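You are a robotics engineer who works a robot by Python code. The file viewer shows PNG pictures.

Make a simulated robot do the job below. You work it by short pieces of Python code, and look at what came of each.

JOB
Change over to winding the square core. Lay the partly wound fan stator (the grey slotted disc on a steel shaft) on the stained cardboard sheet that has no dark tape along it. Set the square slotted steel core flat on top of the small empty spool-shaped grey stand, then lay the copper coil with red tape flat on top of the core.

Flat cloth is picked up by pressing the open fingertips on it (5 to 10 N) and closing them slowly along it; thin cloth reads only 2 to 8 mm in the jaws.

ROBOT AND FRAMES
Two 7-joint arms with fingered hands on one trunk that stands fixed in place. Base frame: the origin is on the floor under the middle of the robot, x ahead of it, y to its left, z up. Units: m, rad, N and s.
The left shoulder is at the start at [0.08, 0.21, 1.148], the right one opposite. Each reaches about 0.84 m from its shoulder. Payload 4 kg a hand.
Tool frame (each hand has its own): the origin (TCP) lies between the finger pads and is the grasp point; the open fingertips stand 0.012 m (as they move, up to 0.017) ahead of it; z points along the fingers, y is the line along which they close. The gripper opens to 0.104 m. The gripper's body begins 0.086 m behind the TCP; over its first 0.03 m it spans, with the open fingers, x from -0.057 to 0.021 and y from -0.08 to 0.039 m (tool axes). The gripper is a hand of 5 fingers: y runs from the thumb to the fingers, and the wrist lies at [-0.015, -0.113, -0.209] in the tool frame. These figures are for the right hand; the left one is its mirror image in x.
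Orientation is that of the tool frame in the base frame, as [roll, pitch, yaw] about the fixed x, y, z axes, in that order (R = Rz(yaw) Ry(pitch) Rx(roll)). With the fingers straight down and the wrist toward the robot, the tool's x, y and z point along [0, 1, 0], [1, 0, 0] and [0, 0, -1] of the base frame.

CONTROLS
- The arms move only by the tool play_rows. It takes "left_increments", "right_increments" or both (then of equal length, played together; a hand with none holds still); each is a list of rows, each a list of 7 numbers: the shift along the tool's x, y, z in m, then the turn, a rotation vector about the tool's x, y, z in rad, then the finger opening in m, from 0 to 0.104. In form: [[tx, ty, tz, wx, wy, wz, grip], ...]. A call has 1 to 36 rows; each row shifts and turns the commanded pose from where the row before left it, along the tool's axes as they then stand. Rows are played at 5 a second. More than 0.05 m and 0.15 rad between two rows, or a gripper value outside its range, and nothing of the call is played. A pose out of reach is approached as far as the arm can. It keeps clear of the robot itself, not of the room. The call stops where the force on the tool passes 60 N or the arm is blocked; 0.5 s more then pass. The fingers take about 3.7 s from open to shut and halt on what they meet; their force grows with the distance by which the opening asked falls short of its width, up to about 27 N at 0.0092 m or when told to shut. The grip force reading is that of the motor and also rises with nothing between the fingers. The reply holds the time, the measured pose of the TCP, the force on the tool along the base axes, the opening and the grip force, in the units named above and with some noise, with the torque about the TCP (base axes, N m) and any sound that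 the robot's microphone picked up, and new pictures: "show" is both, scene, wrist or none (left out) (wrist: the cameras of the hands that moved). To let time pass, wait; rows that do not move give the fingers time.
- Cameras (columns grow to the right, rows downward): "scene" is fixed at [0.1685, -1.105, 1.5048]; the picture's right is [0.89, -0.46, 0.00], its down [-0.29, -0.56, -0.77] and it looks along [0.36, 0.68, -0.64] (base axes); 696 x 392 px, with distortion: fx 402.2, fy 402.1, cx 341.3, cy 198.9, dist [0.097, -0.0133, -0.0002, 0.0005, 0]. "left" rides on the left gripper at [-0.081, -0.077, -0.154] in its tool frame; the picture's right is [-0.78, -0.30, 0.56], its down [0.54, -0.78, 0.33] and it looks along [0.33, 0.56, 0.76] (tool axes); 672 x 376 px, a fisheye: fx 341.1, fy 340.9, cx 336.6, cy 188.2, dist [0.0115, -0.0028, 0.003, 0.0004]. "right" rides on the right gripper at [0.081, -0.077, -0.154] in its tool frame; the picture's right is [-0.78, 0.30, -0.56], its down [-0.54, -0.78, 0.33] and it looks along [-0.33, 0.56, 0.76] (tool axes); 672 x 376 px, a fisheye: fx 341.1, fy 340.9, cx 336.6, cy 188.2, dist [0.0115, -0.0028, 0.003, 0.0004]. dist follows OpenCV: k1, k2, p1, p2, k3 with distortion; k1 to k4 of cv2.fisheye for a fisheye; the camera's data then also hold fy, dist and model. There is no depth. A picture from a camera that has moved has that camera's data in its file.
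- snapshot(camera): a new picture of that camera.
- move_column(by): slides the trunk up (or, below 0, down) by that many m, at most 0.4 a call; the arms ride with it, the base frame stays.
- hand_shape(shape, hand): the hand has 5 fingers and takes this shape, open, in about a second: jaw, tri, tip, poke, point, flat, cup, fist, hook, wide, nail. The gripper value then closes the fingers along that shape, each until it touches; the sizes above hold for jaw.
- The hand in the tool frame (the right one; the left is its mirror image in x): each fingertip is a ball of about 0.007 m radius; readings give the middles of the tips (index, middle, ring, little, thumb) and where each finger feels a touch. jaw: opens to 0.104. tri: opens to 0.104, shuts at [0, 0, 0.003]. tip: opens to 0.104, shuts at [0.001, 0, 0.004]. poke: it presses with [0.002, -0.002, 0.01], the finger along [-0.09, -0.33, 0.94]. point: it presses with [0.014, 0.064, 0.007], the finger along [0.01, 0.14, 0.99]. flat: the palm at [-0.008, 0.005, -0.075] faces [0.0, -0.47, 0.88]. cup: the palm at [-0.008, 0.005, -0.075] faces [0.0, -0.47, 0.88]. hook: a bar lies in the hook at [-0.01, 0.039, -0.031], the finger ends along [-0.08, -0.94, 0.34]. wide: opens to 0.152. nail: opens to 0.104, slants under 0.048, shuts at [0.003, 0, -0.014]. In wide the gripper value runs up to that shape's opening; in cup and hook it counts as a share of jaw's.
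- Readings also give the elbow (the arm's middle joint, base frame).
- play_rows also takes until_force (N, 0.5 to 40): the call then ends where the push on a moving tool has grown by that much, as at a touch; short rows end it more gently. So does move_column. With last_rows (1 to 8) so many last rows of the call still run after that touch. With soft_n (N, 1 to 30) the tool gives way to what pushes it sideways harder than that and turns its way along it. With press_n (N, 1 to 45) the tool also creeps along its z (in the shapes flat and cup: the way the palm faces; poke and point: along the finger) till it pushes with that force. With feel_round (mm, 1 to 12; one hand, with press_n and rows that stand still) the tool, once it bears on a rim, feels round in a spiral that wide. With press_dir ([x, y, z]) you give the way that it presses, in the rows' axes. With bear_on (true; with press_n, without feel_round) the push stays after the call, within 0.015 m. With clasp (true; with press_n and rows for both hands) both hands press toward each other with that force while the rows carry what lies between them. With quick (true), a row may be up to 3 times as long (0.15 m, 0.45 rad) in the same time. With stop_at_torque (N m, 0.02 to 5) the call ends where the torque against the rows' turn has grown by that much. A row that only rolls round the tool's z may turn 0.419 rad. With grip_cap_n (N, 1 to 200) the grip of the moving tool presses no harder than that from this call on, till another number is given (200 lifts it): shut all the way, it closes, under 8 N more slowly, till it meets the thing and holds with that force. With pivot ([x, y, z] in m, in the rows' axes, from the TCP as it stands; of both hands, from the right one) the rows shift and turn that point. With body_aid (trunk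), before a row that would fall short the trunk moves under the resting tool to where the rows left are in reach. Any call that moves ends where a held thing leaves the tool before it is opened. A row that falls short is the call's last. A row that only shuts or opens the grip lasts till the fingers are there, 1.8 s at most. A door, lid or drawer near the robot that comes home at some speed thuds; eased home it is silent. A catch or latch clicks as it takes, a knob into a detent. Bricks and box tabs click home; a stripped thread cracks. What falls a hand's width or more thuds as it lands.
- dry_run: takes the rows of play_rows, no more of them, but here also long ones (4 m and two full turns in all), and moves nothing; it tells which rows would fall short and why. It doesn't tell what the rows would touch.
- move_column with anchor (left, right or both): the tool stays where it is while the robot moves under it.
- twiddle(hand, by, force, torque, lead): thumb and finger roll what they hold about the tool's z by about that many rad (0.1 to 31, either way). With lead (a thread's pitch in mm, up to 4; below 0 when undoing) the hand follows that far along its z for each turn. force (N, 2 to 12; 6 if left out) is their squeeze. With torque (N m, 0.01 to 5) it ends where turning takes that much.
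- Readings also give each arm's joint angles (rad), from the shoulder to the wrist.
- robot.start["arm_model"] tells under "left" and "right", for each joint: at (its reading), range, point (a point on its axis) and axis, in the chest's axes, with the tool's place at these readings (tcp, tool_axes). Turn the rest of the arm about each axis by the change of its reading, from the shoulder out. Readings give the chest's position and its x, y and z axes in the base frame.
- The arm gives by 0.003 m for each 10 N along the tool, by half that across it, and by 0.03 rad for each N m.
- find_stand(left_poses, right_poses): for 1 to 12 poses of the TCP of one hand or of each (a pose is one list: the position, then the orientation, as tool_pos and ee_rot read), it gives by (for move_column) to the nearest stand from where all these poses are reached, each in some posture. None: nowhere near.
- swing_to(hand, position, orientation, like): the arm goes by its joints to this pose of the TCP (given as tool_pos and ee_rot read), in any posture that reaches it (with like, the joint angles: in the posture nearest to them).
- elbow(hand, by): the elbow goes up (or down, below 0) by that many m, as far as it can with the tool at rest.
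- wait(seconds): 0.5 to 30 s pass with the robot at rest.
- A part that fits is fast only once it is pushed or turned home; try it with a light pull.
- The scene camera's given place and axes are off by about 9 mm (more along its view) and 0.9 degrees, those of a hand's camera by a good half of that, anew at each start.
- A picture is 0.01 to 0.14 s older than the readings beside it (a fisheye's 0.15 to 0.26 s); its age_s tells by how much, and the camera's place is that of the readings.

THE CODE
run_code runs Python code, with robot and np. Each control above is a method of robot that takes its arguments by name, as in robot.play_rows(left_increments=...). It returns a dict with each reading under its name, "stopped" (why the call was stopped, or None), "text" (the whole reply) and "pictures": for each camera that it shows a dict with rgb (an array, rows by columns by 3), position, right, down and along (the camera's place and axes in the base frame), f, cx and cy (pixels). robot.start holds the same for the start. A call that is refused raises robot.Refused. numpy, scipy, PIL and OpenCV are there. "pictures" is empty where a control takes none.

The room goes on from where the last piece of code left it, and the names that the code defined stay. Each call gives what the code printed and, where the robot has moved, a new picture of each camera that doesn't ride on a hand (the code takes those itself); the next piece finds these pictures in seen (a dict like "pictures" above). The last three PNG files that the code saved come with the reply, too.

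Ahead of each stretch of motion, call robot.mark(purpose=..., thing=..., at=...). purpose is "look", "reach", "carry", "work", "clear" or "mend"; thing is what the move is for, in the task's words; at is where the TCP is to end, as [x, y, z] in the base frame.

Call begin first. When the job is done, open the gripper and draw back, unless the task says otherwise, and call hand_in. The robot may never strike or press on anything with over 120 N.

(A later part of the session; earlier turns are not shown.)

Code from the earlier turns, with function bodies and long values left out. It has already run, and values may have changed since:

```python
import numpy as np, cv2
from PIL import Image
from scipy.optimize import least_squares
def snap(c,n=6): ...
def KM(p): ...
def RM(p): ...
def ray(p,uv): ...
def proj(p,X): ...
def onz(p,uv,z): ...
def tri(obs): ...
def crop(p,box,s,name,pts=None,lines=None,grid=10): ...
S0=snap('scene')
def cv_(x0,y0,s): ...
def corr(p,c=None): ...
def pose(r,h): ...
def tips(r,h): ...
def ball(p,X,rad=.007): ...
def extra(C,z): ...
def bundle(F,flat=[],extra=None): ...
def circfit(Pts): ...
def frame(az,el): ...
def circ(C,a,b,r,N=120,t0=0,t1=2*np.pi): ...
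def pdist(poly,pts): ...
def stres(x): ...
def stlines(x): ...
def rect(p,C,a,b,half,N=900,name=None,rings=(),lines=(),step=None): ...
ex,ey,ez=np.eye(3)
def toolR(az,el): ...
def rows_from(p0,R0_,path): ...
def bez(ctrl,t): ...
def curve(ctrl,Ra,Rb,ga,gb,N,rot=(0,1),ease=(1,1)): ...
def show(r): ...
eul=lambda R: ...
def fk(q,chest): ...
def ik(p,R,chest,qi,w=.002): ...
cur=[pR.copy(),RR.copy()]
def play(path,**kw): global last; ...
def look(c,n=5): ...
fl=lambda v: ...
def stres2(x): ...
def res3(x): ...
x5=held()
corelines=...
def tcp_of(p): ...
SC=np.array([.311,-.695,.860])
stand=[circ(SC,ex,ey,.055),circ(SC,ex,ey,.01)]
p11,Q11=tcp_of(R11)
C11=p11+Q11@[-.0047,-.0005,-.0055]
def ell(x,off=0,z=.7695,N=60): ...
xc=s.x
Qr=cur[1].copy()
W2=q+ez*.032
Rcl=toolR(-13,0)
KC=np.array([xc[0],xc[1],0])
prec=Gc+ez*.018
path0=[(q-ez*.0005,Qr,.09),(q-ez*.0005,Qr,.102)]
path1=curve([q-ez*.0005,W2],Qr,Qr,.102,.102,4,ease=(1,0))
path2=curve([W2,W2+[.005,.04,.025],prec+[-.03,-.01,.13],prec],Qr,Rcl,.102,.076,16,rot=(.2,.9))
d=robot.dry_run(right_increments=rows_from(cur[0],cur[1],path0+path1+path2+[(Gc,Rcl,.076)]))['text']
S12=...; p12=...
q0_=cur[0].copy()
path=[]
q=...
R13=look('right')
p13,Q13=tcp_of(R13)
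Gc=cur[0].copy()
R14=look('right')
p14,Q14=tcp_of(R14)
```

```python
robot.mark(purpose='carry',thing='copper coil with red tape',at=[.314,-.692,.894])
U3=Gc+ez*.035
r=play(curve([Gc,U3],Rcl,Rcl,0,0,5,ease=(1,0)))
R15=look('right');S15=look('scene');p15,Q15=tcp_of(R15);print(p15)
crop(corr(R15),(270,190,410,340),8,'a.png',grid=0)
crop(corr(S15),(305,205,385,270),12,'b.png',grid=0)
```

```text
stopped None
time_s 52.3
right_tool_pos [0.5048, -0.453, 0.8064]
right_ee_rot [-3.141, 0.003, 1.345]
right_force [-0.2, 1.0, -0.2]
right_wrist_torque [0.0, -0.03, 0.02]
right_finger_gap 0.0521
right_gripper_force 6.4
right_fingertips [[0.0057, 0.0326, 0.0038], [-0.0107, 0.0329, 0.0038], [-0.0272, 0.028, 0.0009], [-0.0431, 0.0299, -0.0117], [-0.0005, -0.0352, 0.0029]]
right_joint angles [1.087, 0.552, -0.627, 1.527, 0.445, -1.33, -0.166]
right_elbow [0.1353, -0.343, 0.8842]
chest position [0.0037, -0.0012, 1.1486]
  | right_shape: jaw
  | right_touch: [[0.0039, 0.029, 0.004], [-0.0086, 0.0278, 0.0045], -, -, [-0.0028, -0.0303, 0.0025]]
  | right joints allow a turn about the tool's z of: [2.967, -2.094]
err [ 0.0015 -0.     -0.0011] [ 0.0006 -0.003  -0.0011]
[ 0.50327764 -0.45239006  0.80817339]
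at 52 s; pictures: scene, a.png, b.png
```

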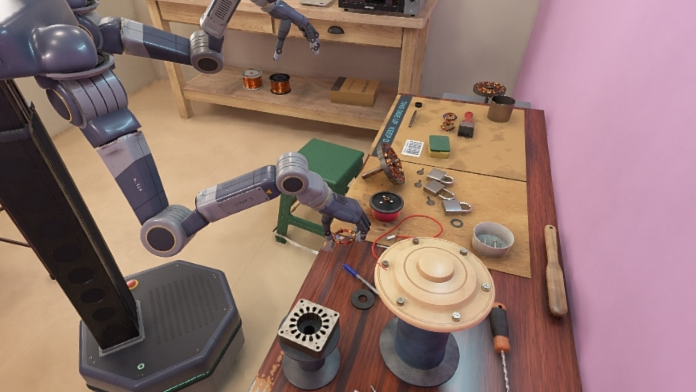

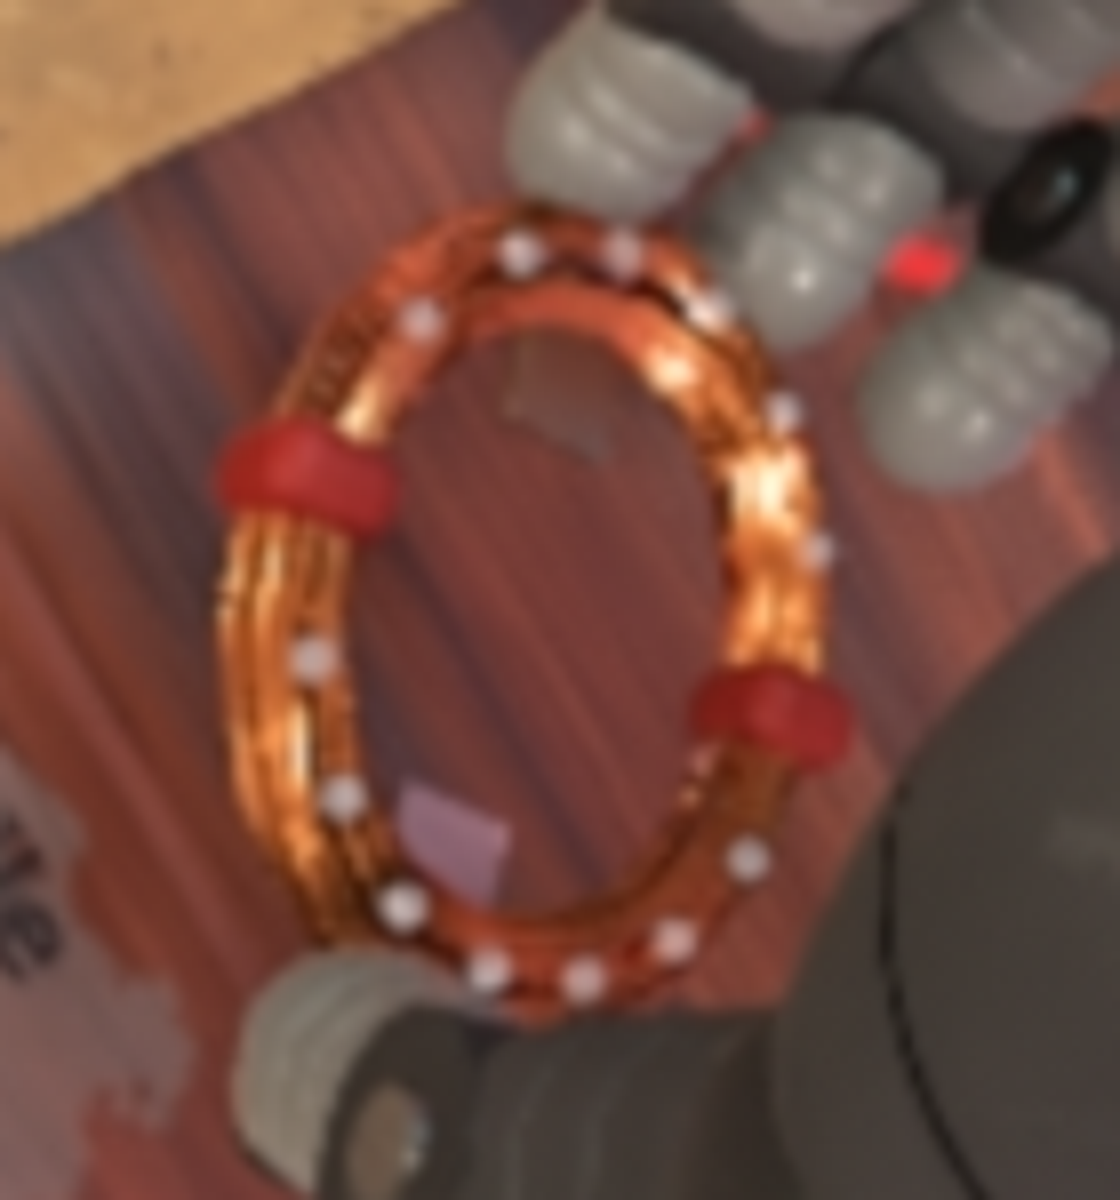

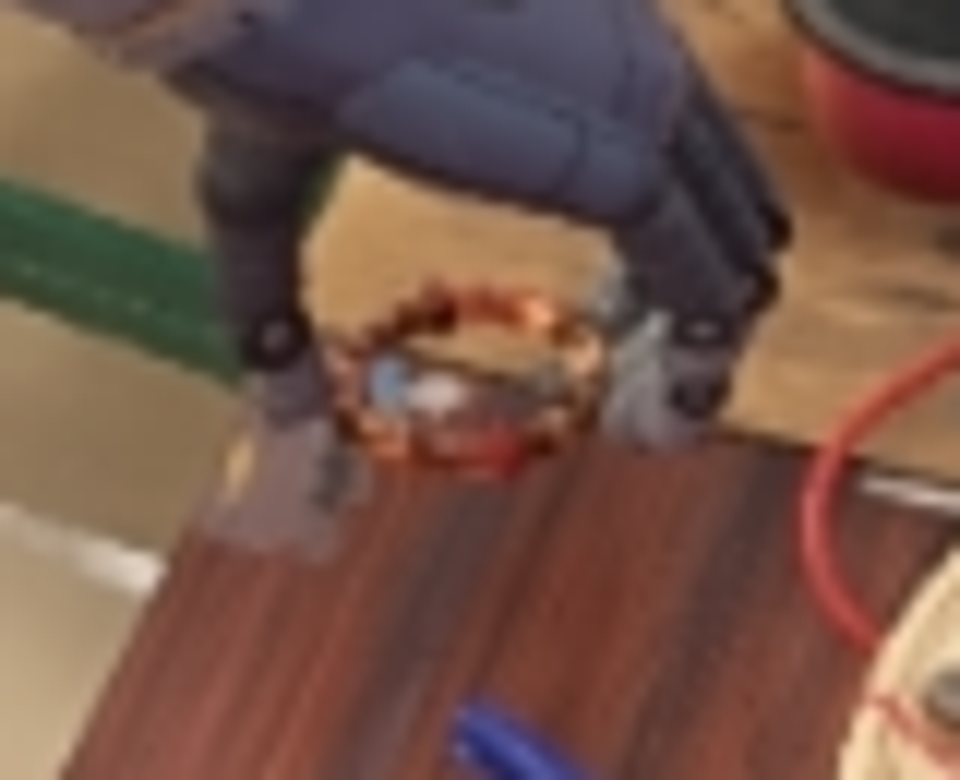

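```python
r15=cv_(270,190,8)
dC=[(421,320),(520,253),(622,255),(707,308),(782,410),(818,550),(747,859),(674,940),(582,979),(488,970),(403,905),(343,797),(312,660)]
D2=onz(corr(R15),[r15(*q) for q in dC],p15[2]-.003)
s=least_squares(lambda x:pdist(ell(x)[:,:2],D2[:,:2])*1000,xc);xh=s.x;print(xh,np.degrees(xh[4]))
Kt=Q15.T@(np.array([xh[0],xh[1],p15[2]-.003])-p15);print('coil in tool',Kt)
s12=cv_(250,270,8);H2=onz(corr(S12),[s12(414,250),s12(684,358),s12(542,621),s12(255,496)],.8815);C2=H2.mean(0);print(C2,C11)
C2=(C2+C11)/2;C2[2]=.8815
Rf=toolR(-47,0);Gf=C2-Rf@Kt;Gf[2]=.8815+.0113;A3=Gf+ez*.012
path=curve([U3,U3+[-.02,0,.12],A3+[.025,.11,.04],A3+ez*.025,A3],Rcl,Rf,0,0,19,rot=(.1,.8))
print(np.round([np.linalg.norm((q_+Q_@[.024,.06,0])[:2]-[.51,-.764])-.1 for q_,Q_,_ in path],3))
print(np.round([[np.linalg.norm((q_-SC)[:2]),q_[2]] for q_,_,_ in path],3))
ok=all(np.linalg.norm((q-SC)[:2])>.14 or q[2]>.904 for q,_,_ in path) and np.linalg.norm(Kt[:2])<.008
d=robot.dry_run(right_increments=rows_from(cur[0],cur[1],path))['text'];print(d,ok)
if ok and 'every row' in d:
    robot.mark(purpose='carry',thing='copper coil with red tape',at=fl(Gf))
    r=play(path)
    R16=look('right');S16=look('scene');p16,Q16=tcp_of(R16);print(p16,A3)
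    crop(corr(R16),(210,150,450,376),5,'a.png',lines=corelines(C2,np.radians(-50)),grid=0)
    crop(corr(S16),(250,270,380,392),8,'b.png',lines=corelines(C2,np.radians(-50)))
```

```text
[ 0.50235285 -0.45606383  0.02605046  0.02072601 -0.12258175] -7.023416647007022
coil in tool [-3.78769526e-03 -7.24018233e-05  2.99998578e-03]
[ 0.31196896 -0.69488193  0.8815    ] [ 0.31214884 -0.69580147  0.88228071]
[0.226 0.225 0.222 0.213 0.199 0.181 0.162 0.143 0.123 0.105 0.088 0.072
 0.06  0.051 0.047 0.045 0.044 0.044 0.043]
[[0.309 0.811]
 [0.307 0.821]
 [0.302 0.835]
 [0.292 0.853]
 [0.277 0.87 ]
 [0.258 0.886]
 [0.237 0.898]
 [0.215 0.908]
 [0.191 0.915]
 [0.167 0.921]
 [0.143 0.925]
 [0.119 0.927]
 [0.094 0.928]
 [0.069 0.928]
 [0.046 0.925]
 [0.026 0.921]
 [0.011 0.915]
 [0.005 0.908]
 [0.004 0.905]]
every row is in reach
right fingertips at the last pose, as now bent (base frame): [[0.342, -0.713, 0.9], [0.33, -0.725, 0.9], [0.315, -0.732, 0.904], [0.304, -0.744, 0.916], [0.291, -0.668, 0.901]] True
stopped None
time_s 56.4
right_tool_pos [0.3144, -0.6938, 0.9053]
right_ee_rot [-3.138, 0.002, 0.753]
right_force [-0.2, 0.0, -0.6]
right_wrist_torque [-0.01, 0.01, 0.01]
right_finger_gap 0.0524
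right_gripper_force 5.9
right_fingertips [[0.0064, 0.0335, 0.0036], [-0.0107, 0.0329, 0.0038], [-0.0272, 0.028, 0.0009], [-0.0431, 0.0299, -0.0117], [-0.0001, -0.0356, 0.0037]]
right_joint angles [1.456, 0.834, -0.354, 1.388, 0.44, -1.534, -0.176]
right_elbow [0.0965, -0.4207, 0.9345]
chest position [0.002, -0.0019, 1.1483]
  | right_shape: jaw
  | right_touch: [[0.0027, 0.0297, 0.0038], [-0.0086, 0.028, 0.0045], -, -, [-0.0018, -0.0292, 0.0028]]
  | right joints allow a turn about the tool's z of: [2.443, -1.571]
err [-0.0005 -0.001   0.0005] [ 0.0036 -0.002  -0.0025]
[ 0.3144133  -0.69364328  0.90517458] [ 0.31487842 -0.69281145  0.9048    ]
at 56 s; pictures: scene, a.png, b.png
```

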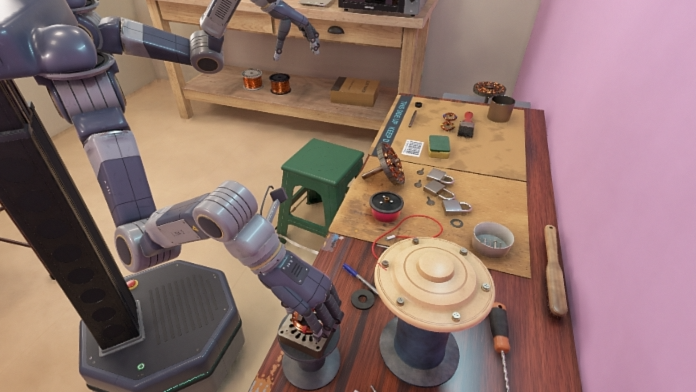

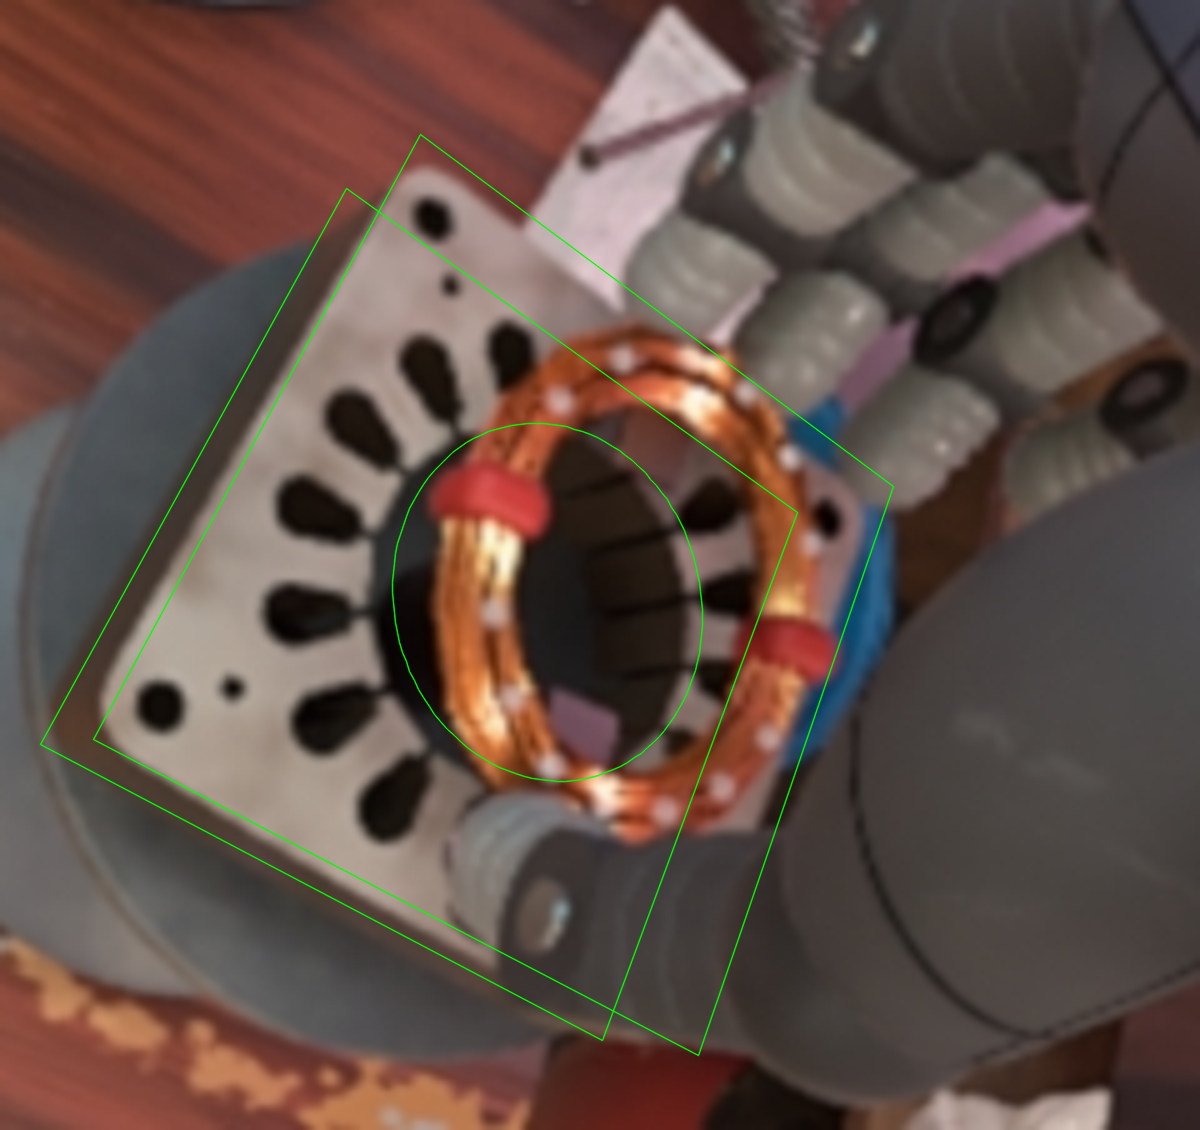

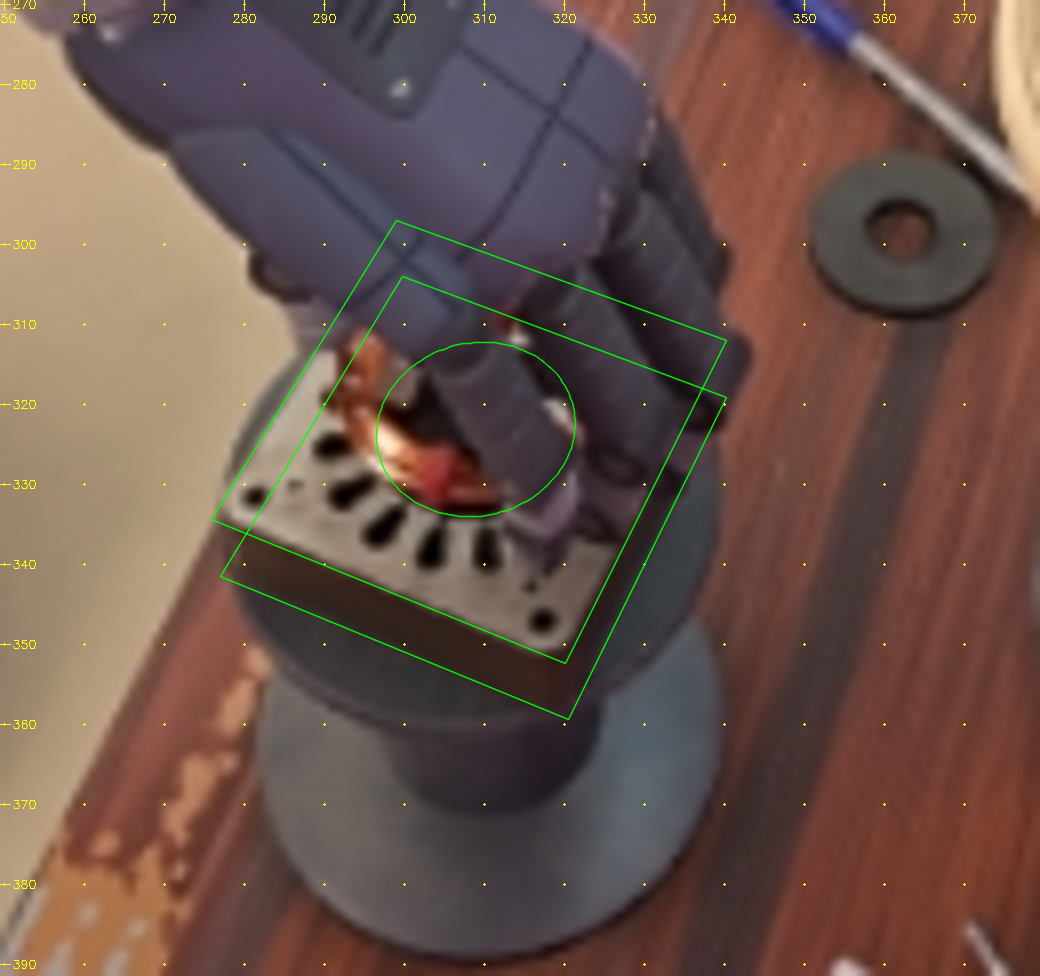

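```python
r16=cv_(210,150,5);R16c=corr(R16)
hs=[r16(160,705),r16(432,218),r16(826,518)]
for z in (.878,.880,.8815,.883):
    Hh=onz(R16c,hs,z);print(z,np.linalg.norm(Hh[0]-Hh[1]),np.linalg.norm(Hh[2]-Hh[1]),Q16.T@((Hh[0]+Hh[2])/2-p16))
Hh=onz(R16c,hs,.881);off=Q16.T@((Hh[0]+Hh[2])/2-p16)-Kt;off[2]=0;off=Q16@off*.8;print(off)
if np.linalg.norm(off)<.005:
    path=[]
    for i,dz in enumerate([.004,.007,.0095,.0115,.013,.0145,.016,.0175,.019]):
        path.append((A3+off*min(1,(i+1)/2)-ez*dz,Rf,0))
    r=play(path,until_force=1.5)
    R17=look('right');S17=look('scene');p17,Q17=tcp_of(R17);print(p17)
    crop(corr(R17),(210,150,450,376),5,'a.png',grid=0)
    crop(corr(S17),(250,270,380,392),8,'b.png',grid=0)
```

```text
0.878 0.06896129780796977 0.06902355028661424 [-0.00232848 -0.0006183   0.02718331]
0.88 0.0681696085338897 0.0682311463418248 [-0.00133659 -0.00140421  0.02518741]
0.8815 0.06757584157832972 0.06763684338323277 [-0.00059267 -0.00199364  0.02369049]
0.883 0.06698207462276964 0.06704254042464054 [ 0.00015125 -0.00258308  0.02219356]
[7.81664639e-04 2.61750291e-03 6.36076456e-06]
stopped stopped in row 5 (right hand): the force on the tool changed by as much as was asked; the commanded pose now lies on the row's line, as far along as the tool got
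time_s 57.9
right_tool_pos [0.3161, -0.6912, 0.8943]
right_ee_rot [-3.138, 0.004, 0.753]
right_force [-0.3, -0.2, 0.3]
right_wrist_torque [0.03, -0.02, -0.04]
right_finger_gap 0.0527
right_gripper_force 6.0
right_fingertips [[0.0059, 0.0329, 0.0042], [-0.0107, 0.0329, 0.0038], [-0.0272, 0.028, 0.0009], [-0.0431, 0.0299, -0.0117], [-0.0001, -0.0356, 0.0037]]
right_joint angles [1.454, 0.803, -0.358, 1.396, 0.429, -1.511, -0.18]
right_elbow [0.0997, -0.413, 0.9261]
chest position [0.0019, -0.0016, 1.1483]
  | right_shape: jaw
  | right_touch: [[0.0029, 0.0296, 0.0035], [-0.0091, 0.0291, 0.006], -, -, [-0.0019, -0.0305, 0.0032]]
  | right joints allow a turn about the tool's z of: [2.443, -1.571]
  | stopped in row 5 (right hand): the force on the tool changed by as much as was asked; the commanded pose now lies on the row's line, as far along as the tool got
err [0. 0. 0.] [0. 0. 0.]
[ 0.31605574 -0.69117116  0.89544764]
at 58 s; pictures: scene, a.png, b.png
```

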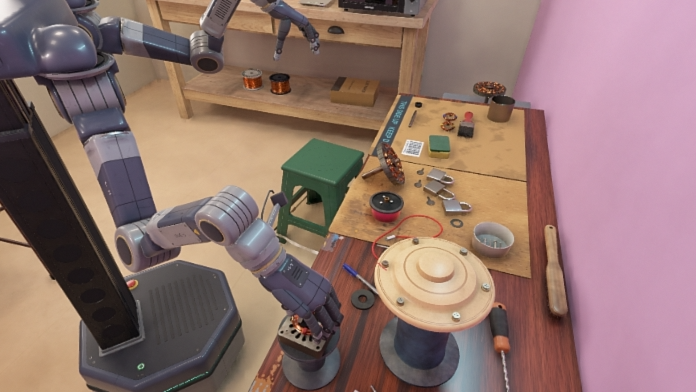

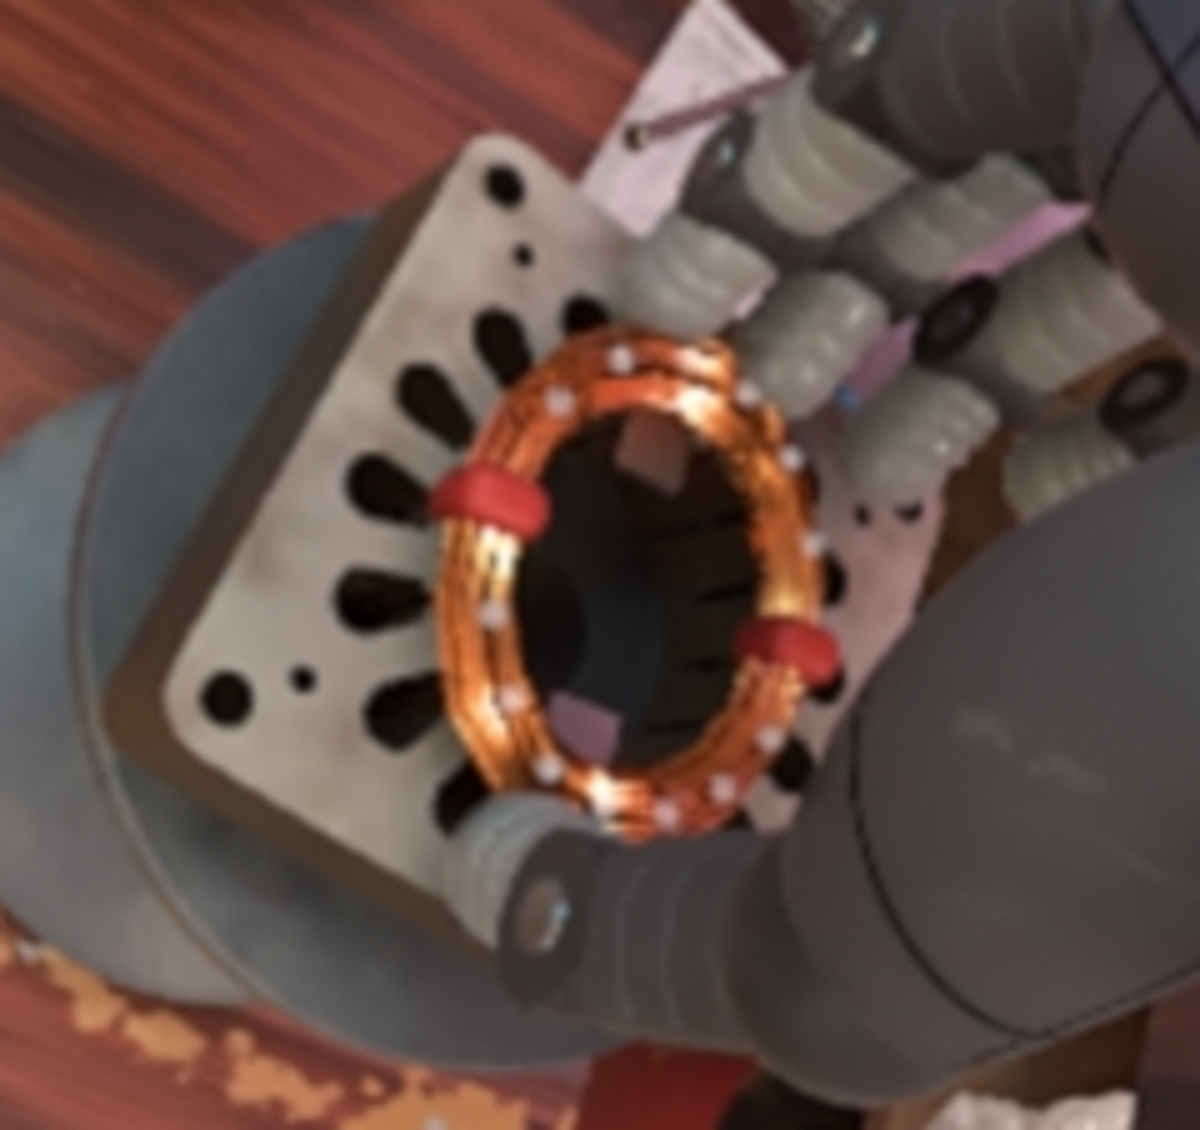

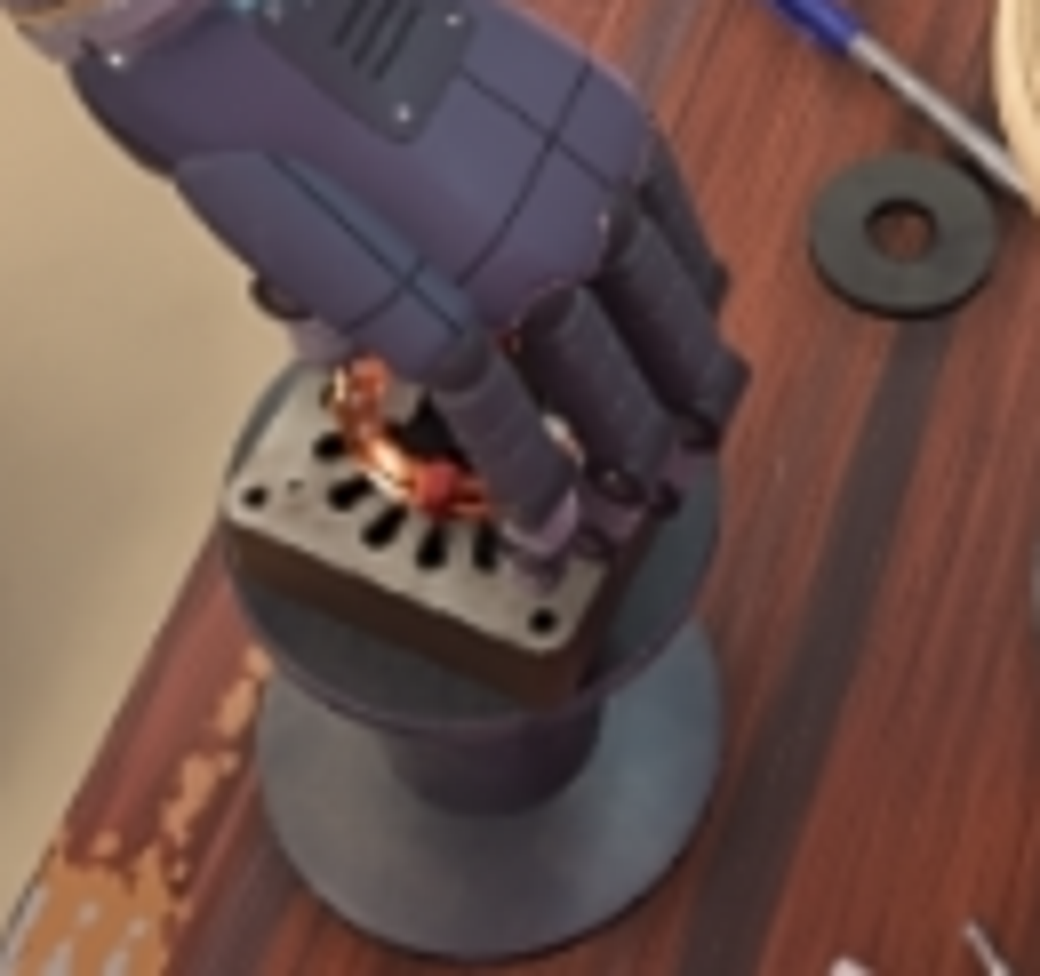

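```python
cur[0]=(p17+pose(last,'right')[0])/2;q=cur[0].copy();Qf=cur[1].copy()
r=play([(q-ez*.001*(i+1),Qf,0) for i in range(6)],until_force=2.5)
R18=look('right');p18,Q18=tcp_of(R18);print(p18)
crop(corr(R18),(210,150,450,376),5,'a.png',grid=0)
```

```text
stopped stopped in row 4 (right hand): the force on the tool changed by as much as was asked; the commanded pose now lies on the row's line, as far along as the tool got
time_s 59.2
right_tool_pos [0.3164, -0.6909, 0.8942]
right_ee_rot [-3.14, 0.004, 0.753]
right_force [-0.5, 0.4, 1.5]
right_wrist_torque [-0.01, -0.01, -0.06]
right_finger_gap 0.0523
right_gripper_force 6.1
right_fingertips [[0.0059, 0.0329, 0.0042], [-0.0107, 0.0329, 0.0038], [-0.0272, 0.028, 0.0009], [-0.0431, 0.0299, -0.0117], [-0.0001, -0.0356, 0.0037]]
right_joint angles [1.454, 0.803, -0.358, 1.396, 0.428, -1.511, -0.18]
right_elbow [0.0985, -0.4118, 0.9255]
chest position [0.0018, -0.0016, 1.1483]
  | right_shape: jaw
  | right_touch: [[0.0047, 0.0296, 0.005], [-0.0094, 0.0291, 0.0049], -, -, [-0.0016, -0.0304, 0.0028]]
  | right joints allow a turn about the tool's z of: [2.443, -1.571]
  | stopped in row 4 (right hand): the force on the tool changed by as much as was asked; the commanded pose now lies on the row's line, as far along as the tool got
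err [0. 0. 0.] [0. 0. 0.]
[ 0.31631392 -0.69083436  0.8953912 ]
at 59 s; pictures: scene, a.png
```

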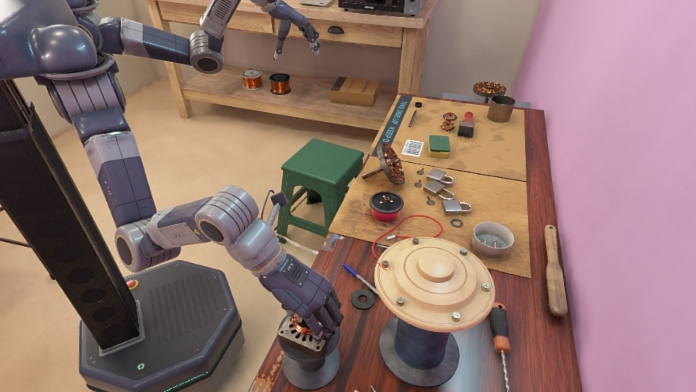

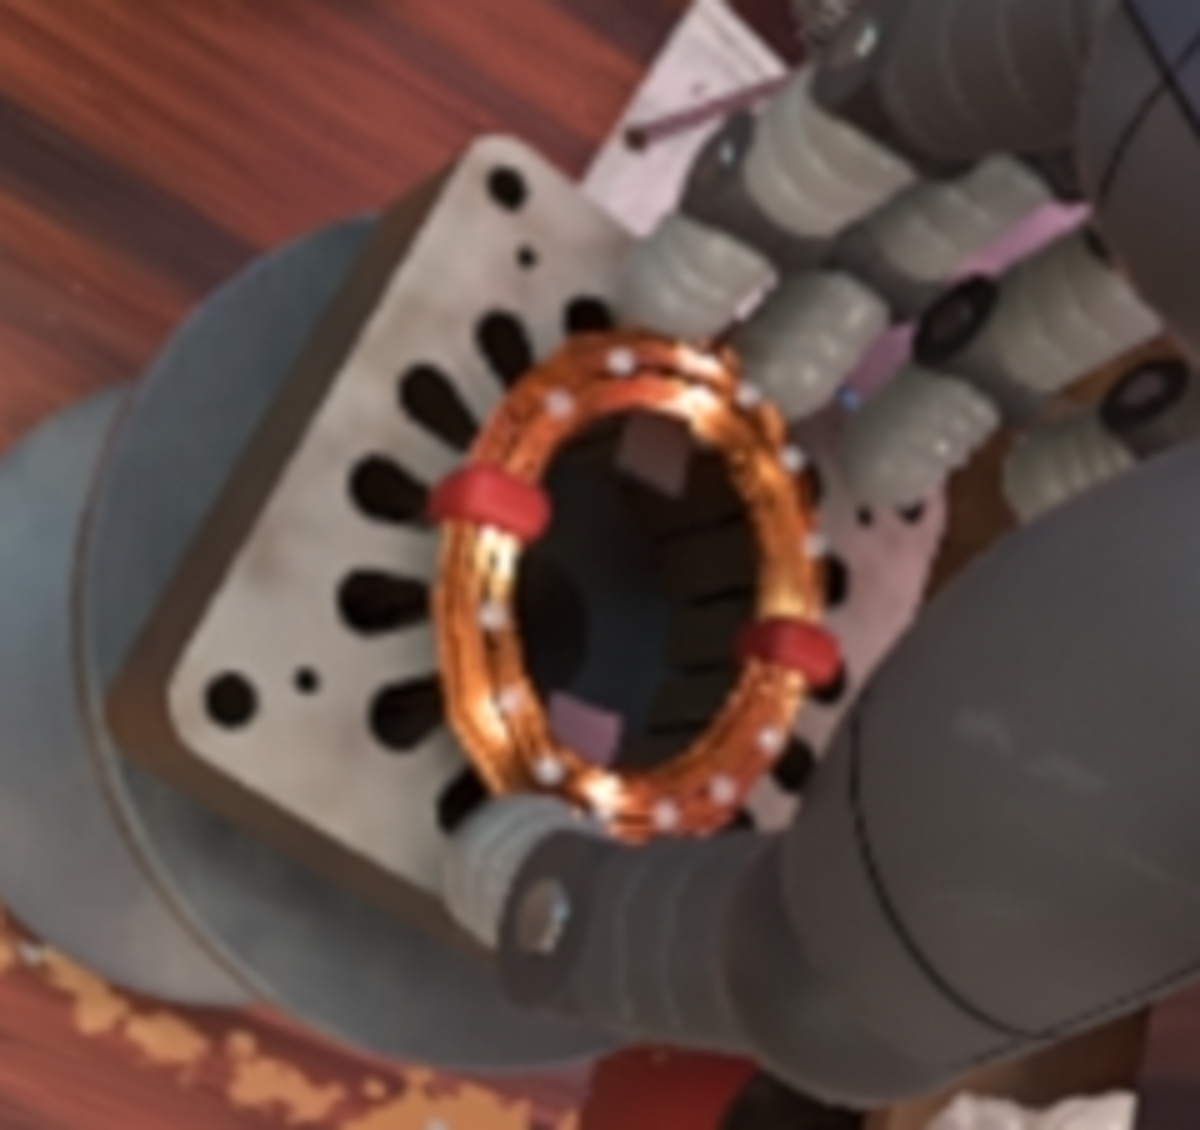

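```python
q=cur[0].copy();Qf=cur[1].copy();E=np.array([.285,-.585,1.0])
path=[(q+ez*.0005,Qf,.063),(q+ez*.0005,Qf,.074)]+curve([q+ez*.0005,q+ez*.06,E],Qf,Qf,.074,.104,11)
d=robot.dry_run(right_increments=rows_from(cur[0],cur[1],path))['text'];print(d)
if 'every row' in d:
    robot.mark(purpose='clear',thing='copper coil with red tape',at=fl(E))
    r=play(path)
    S19=look('scene');R19=look('right');L19=look('left')
    crop(corr(S19),(260,280,370,392),9,'a.png',grid=0)
    crop(corr(L19),(440,0,672,200),5,'b.png',grid=0,lines=stlines(x5))
    A_=S0['rgb'][70:,240:590];B_=S19['rgb'][70:,240:590]
    Image.fromarray(np.hstack([A_,B_])).resize((1750,805),Image.LANCZOS).save('c.png')
```

```text
every row is in reach
right fingertips at the last pose, as now bent (base frame): [[0.312, -0.605, 0.995], [0.299, -0.616, 0.995], [0.284, -0.624, 0.999], [0.274, -0.636, 1.011], [0.26, -0.558, 0.997]]
stopped None
time_s 63.6
right_tool_pos [0.2857, -0.5854, 0.9988]
right_ee_rot [-3.138, 0.004, 0.753]
right_force [0.2, -0.6, 0.4]
right_wrist_torque [0.0, 0.04, 0.01]
right_finger_gap 0.0978
right_gripper_force 0.0
right_fingertips [[0.006, 0.0567, 0.0031], [-0.0111, 0.0584, 0.0045], [-0.0269, 0.0608, -0.0003], [-0.0432, 0.0565, -0.0186], [-0.0001, -0.0596, 0.0023]]
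right_joint angles [1.461, 0.866, -0.314, 1.855, 0.494, -1.998, 0.009]
right_elbow [0.097, -0.4246, 0.9383]
chest position [0.0036, -0.0022, 1.1486]
  | right_shape: jaw
  | right joints allow a turn about the tool's z of: [1.571, -2.443]
err [ 0.0007 -0.0004 -0.0012] [ 0.002  0.    -0.   ]
at 69 s; pictures: scene, a.png, b.png, c.png
```

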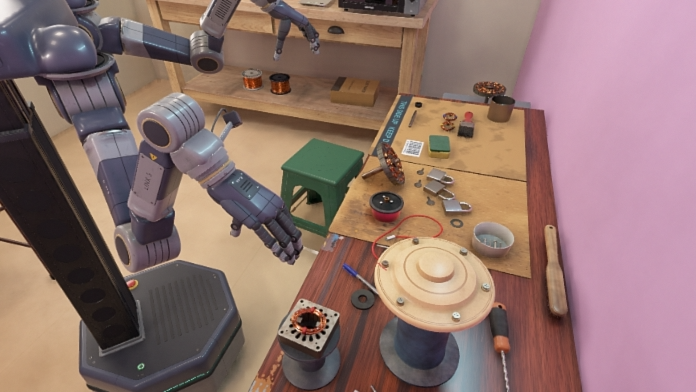

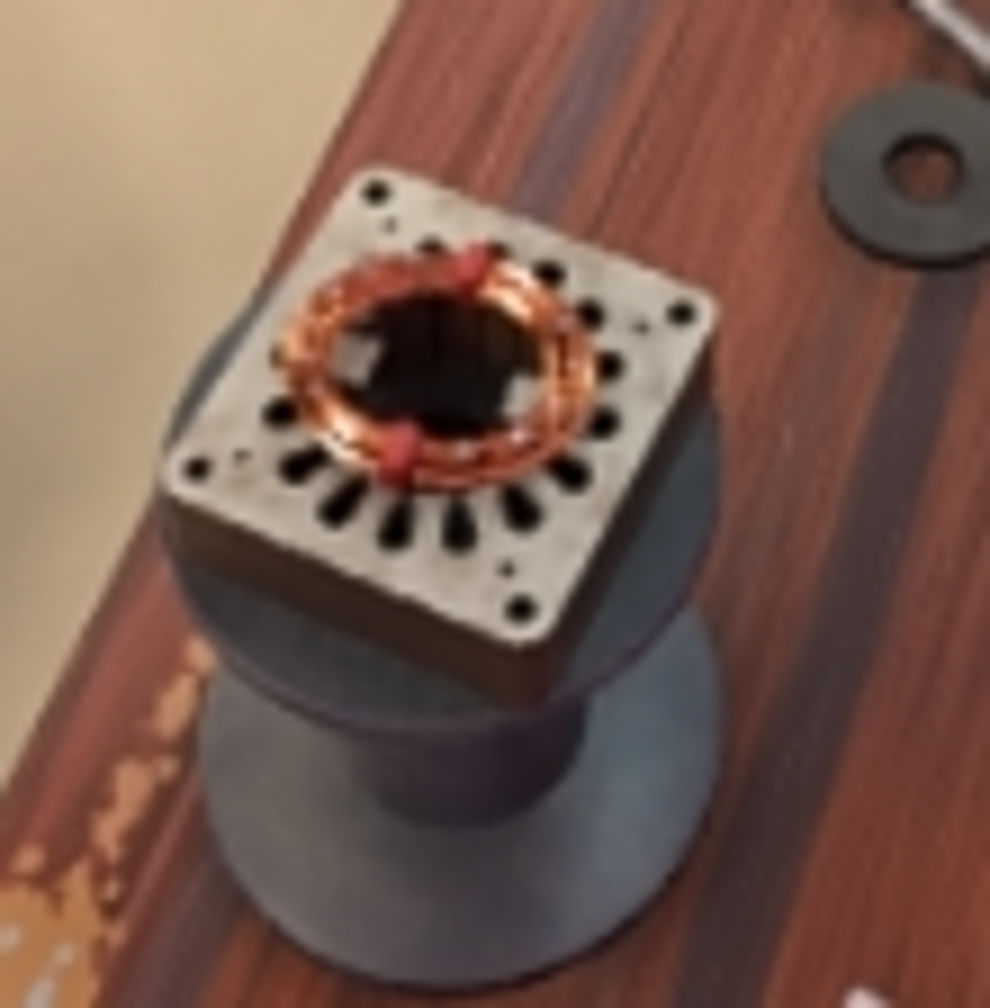

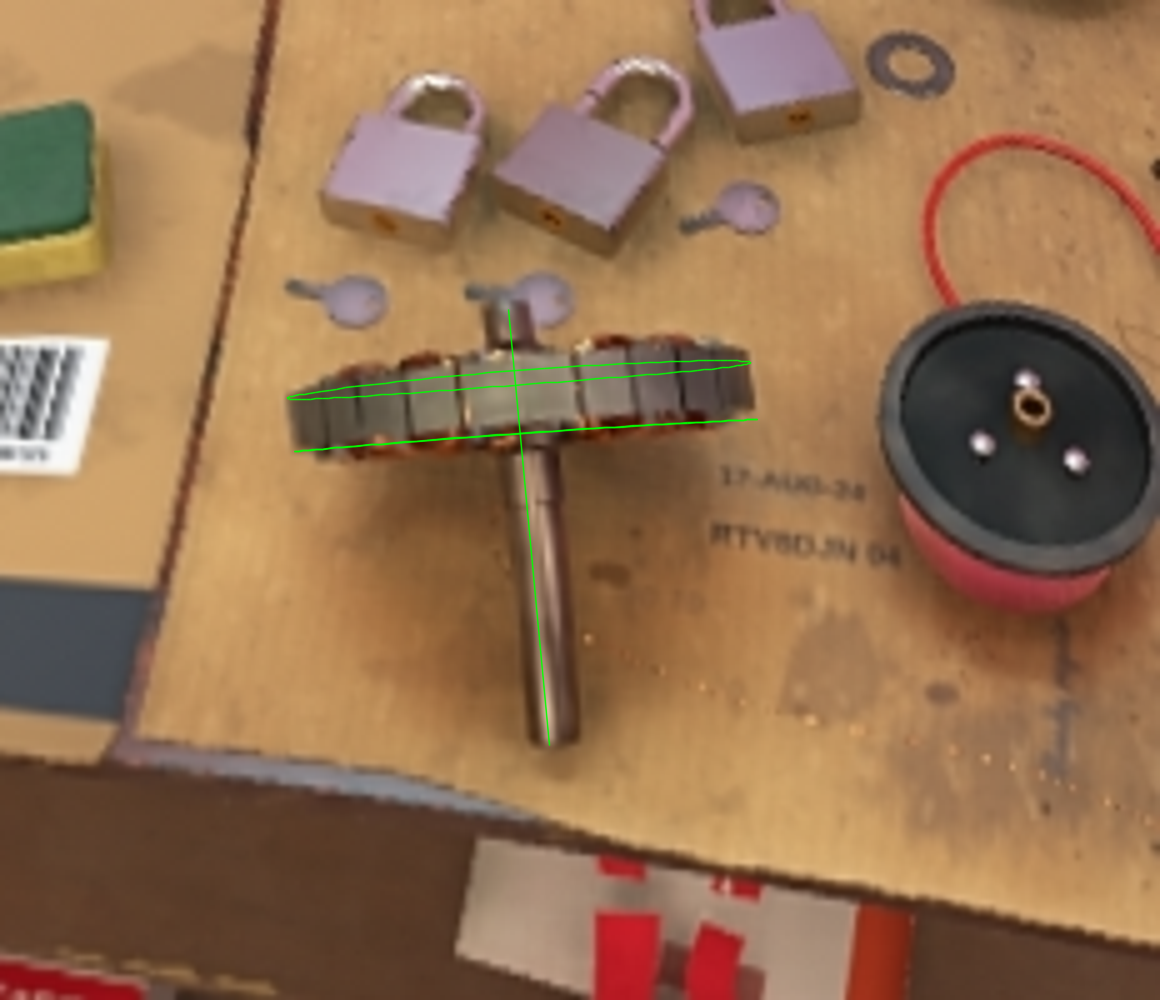

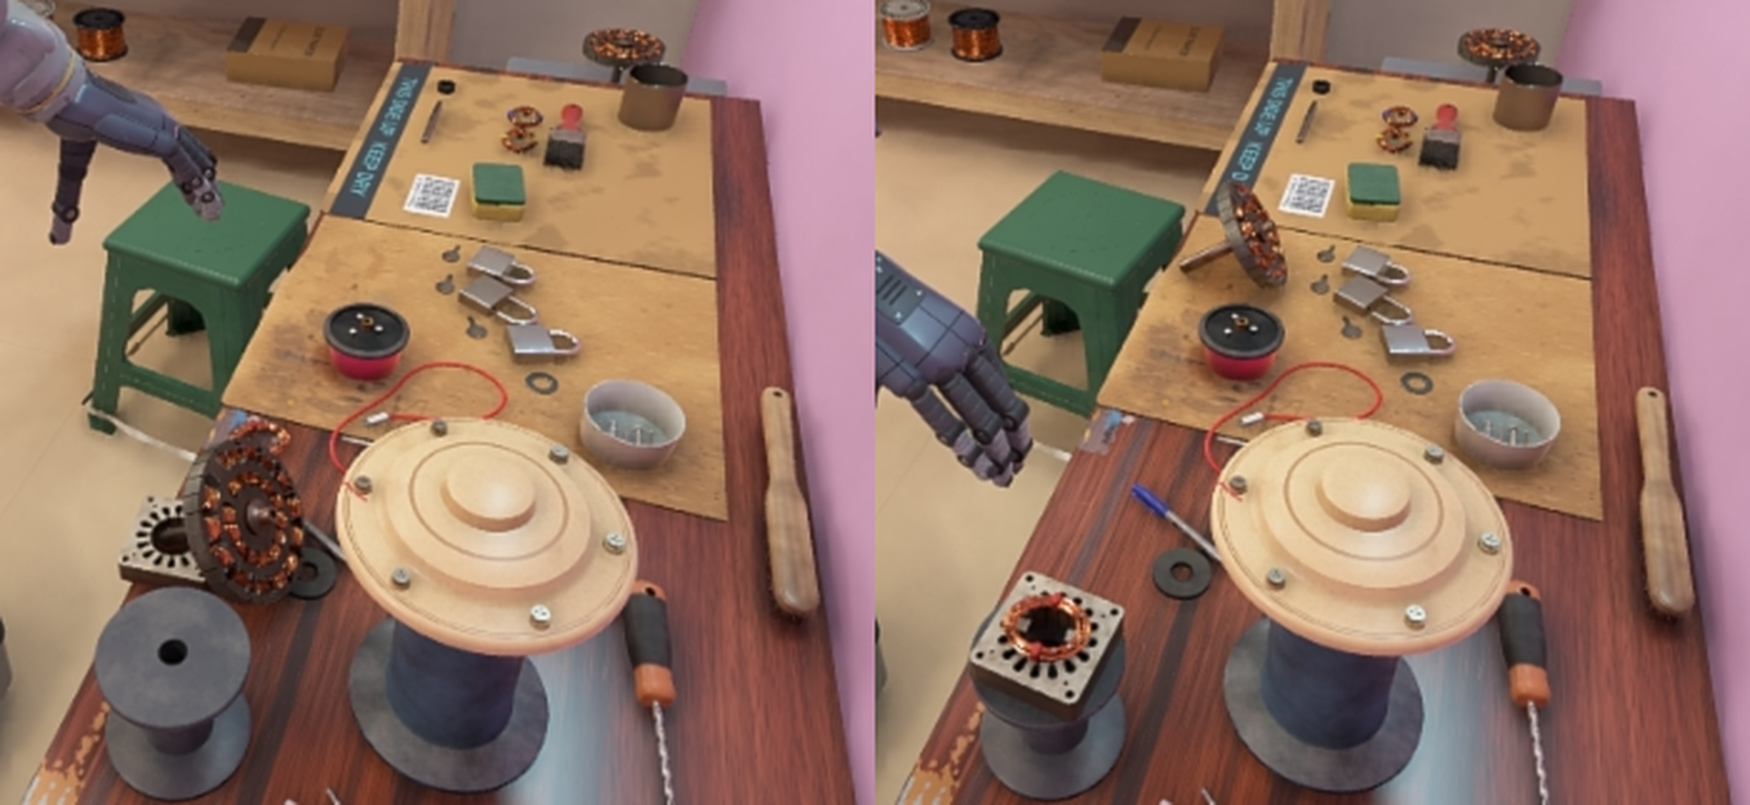

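Request:
hand_in()

```text
Handed in.
```

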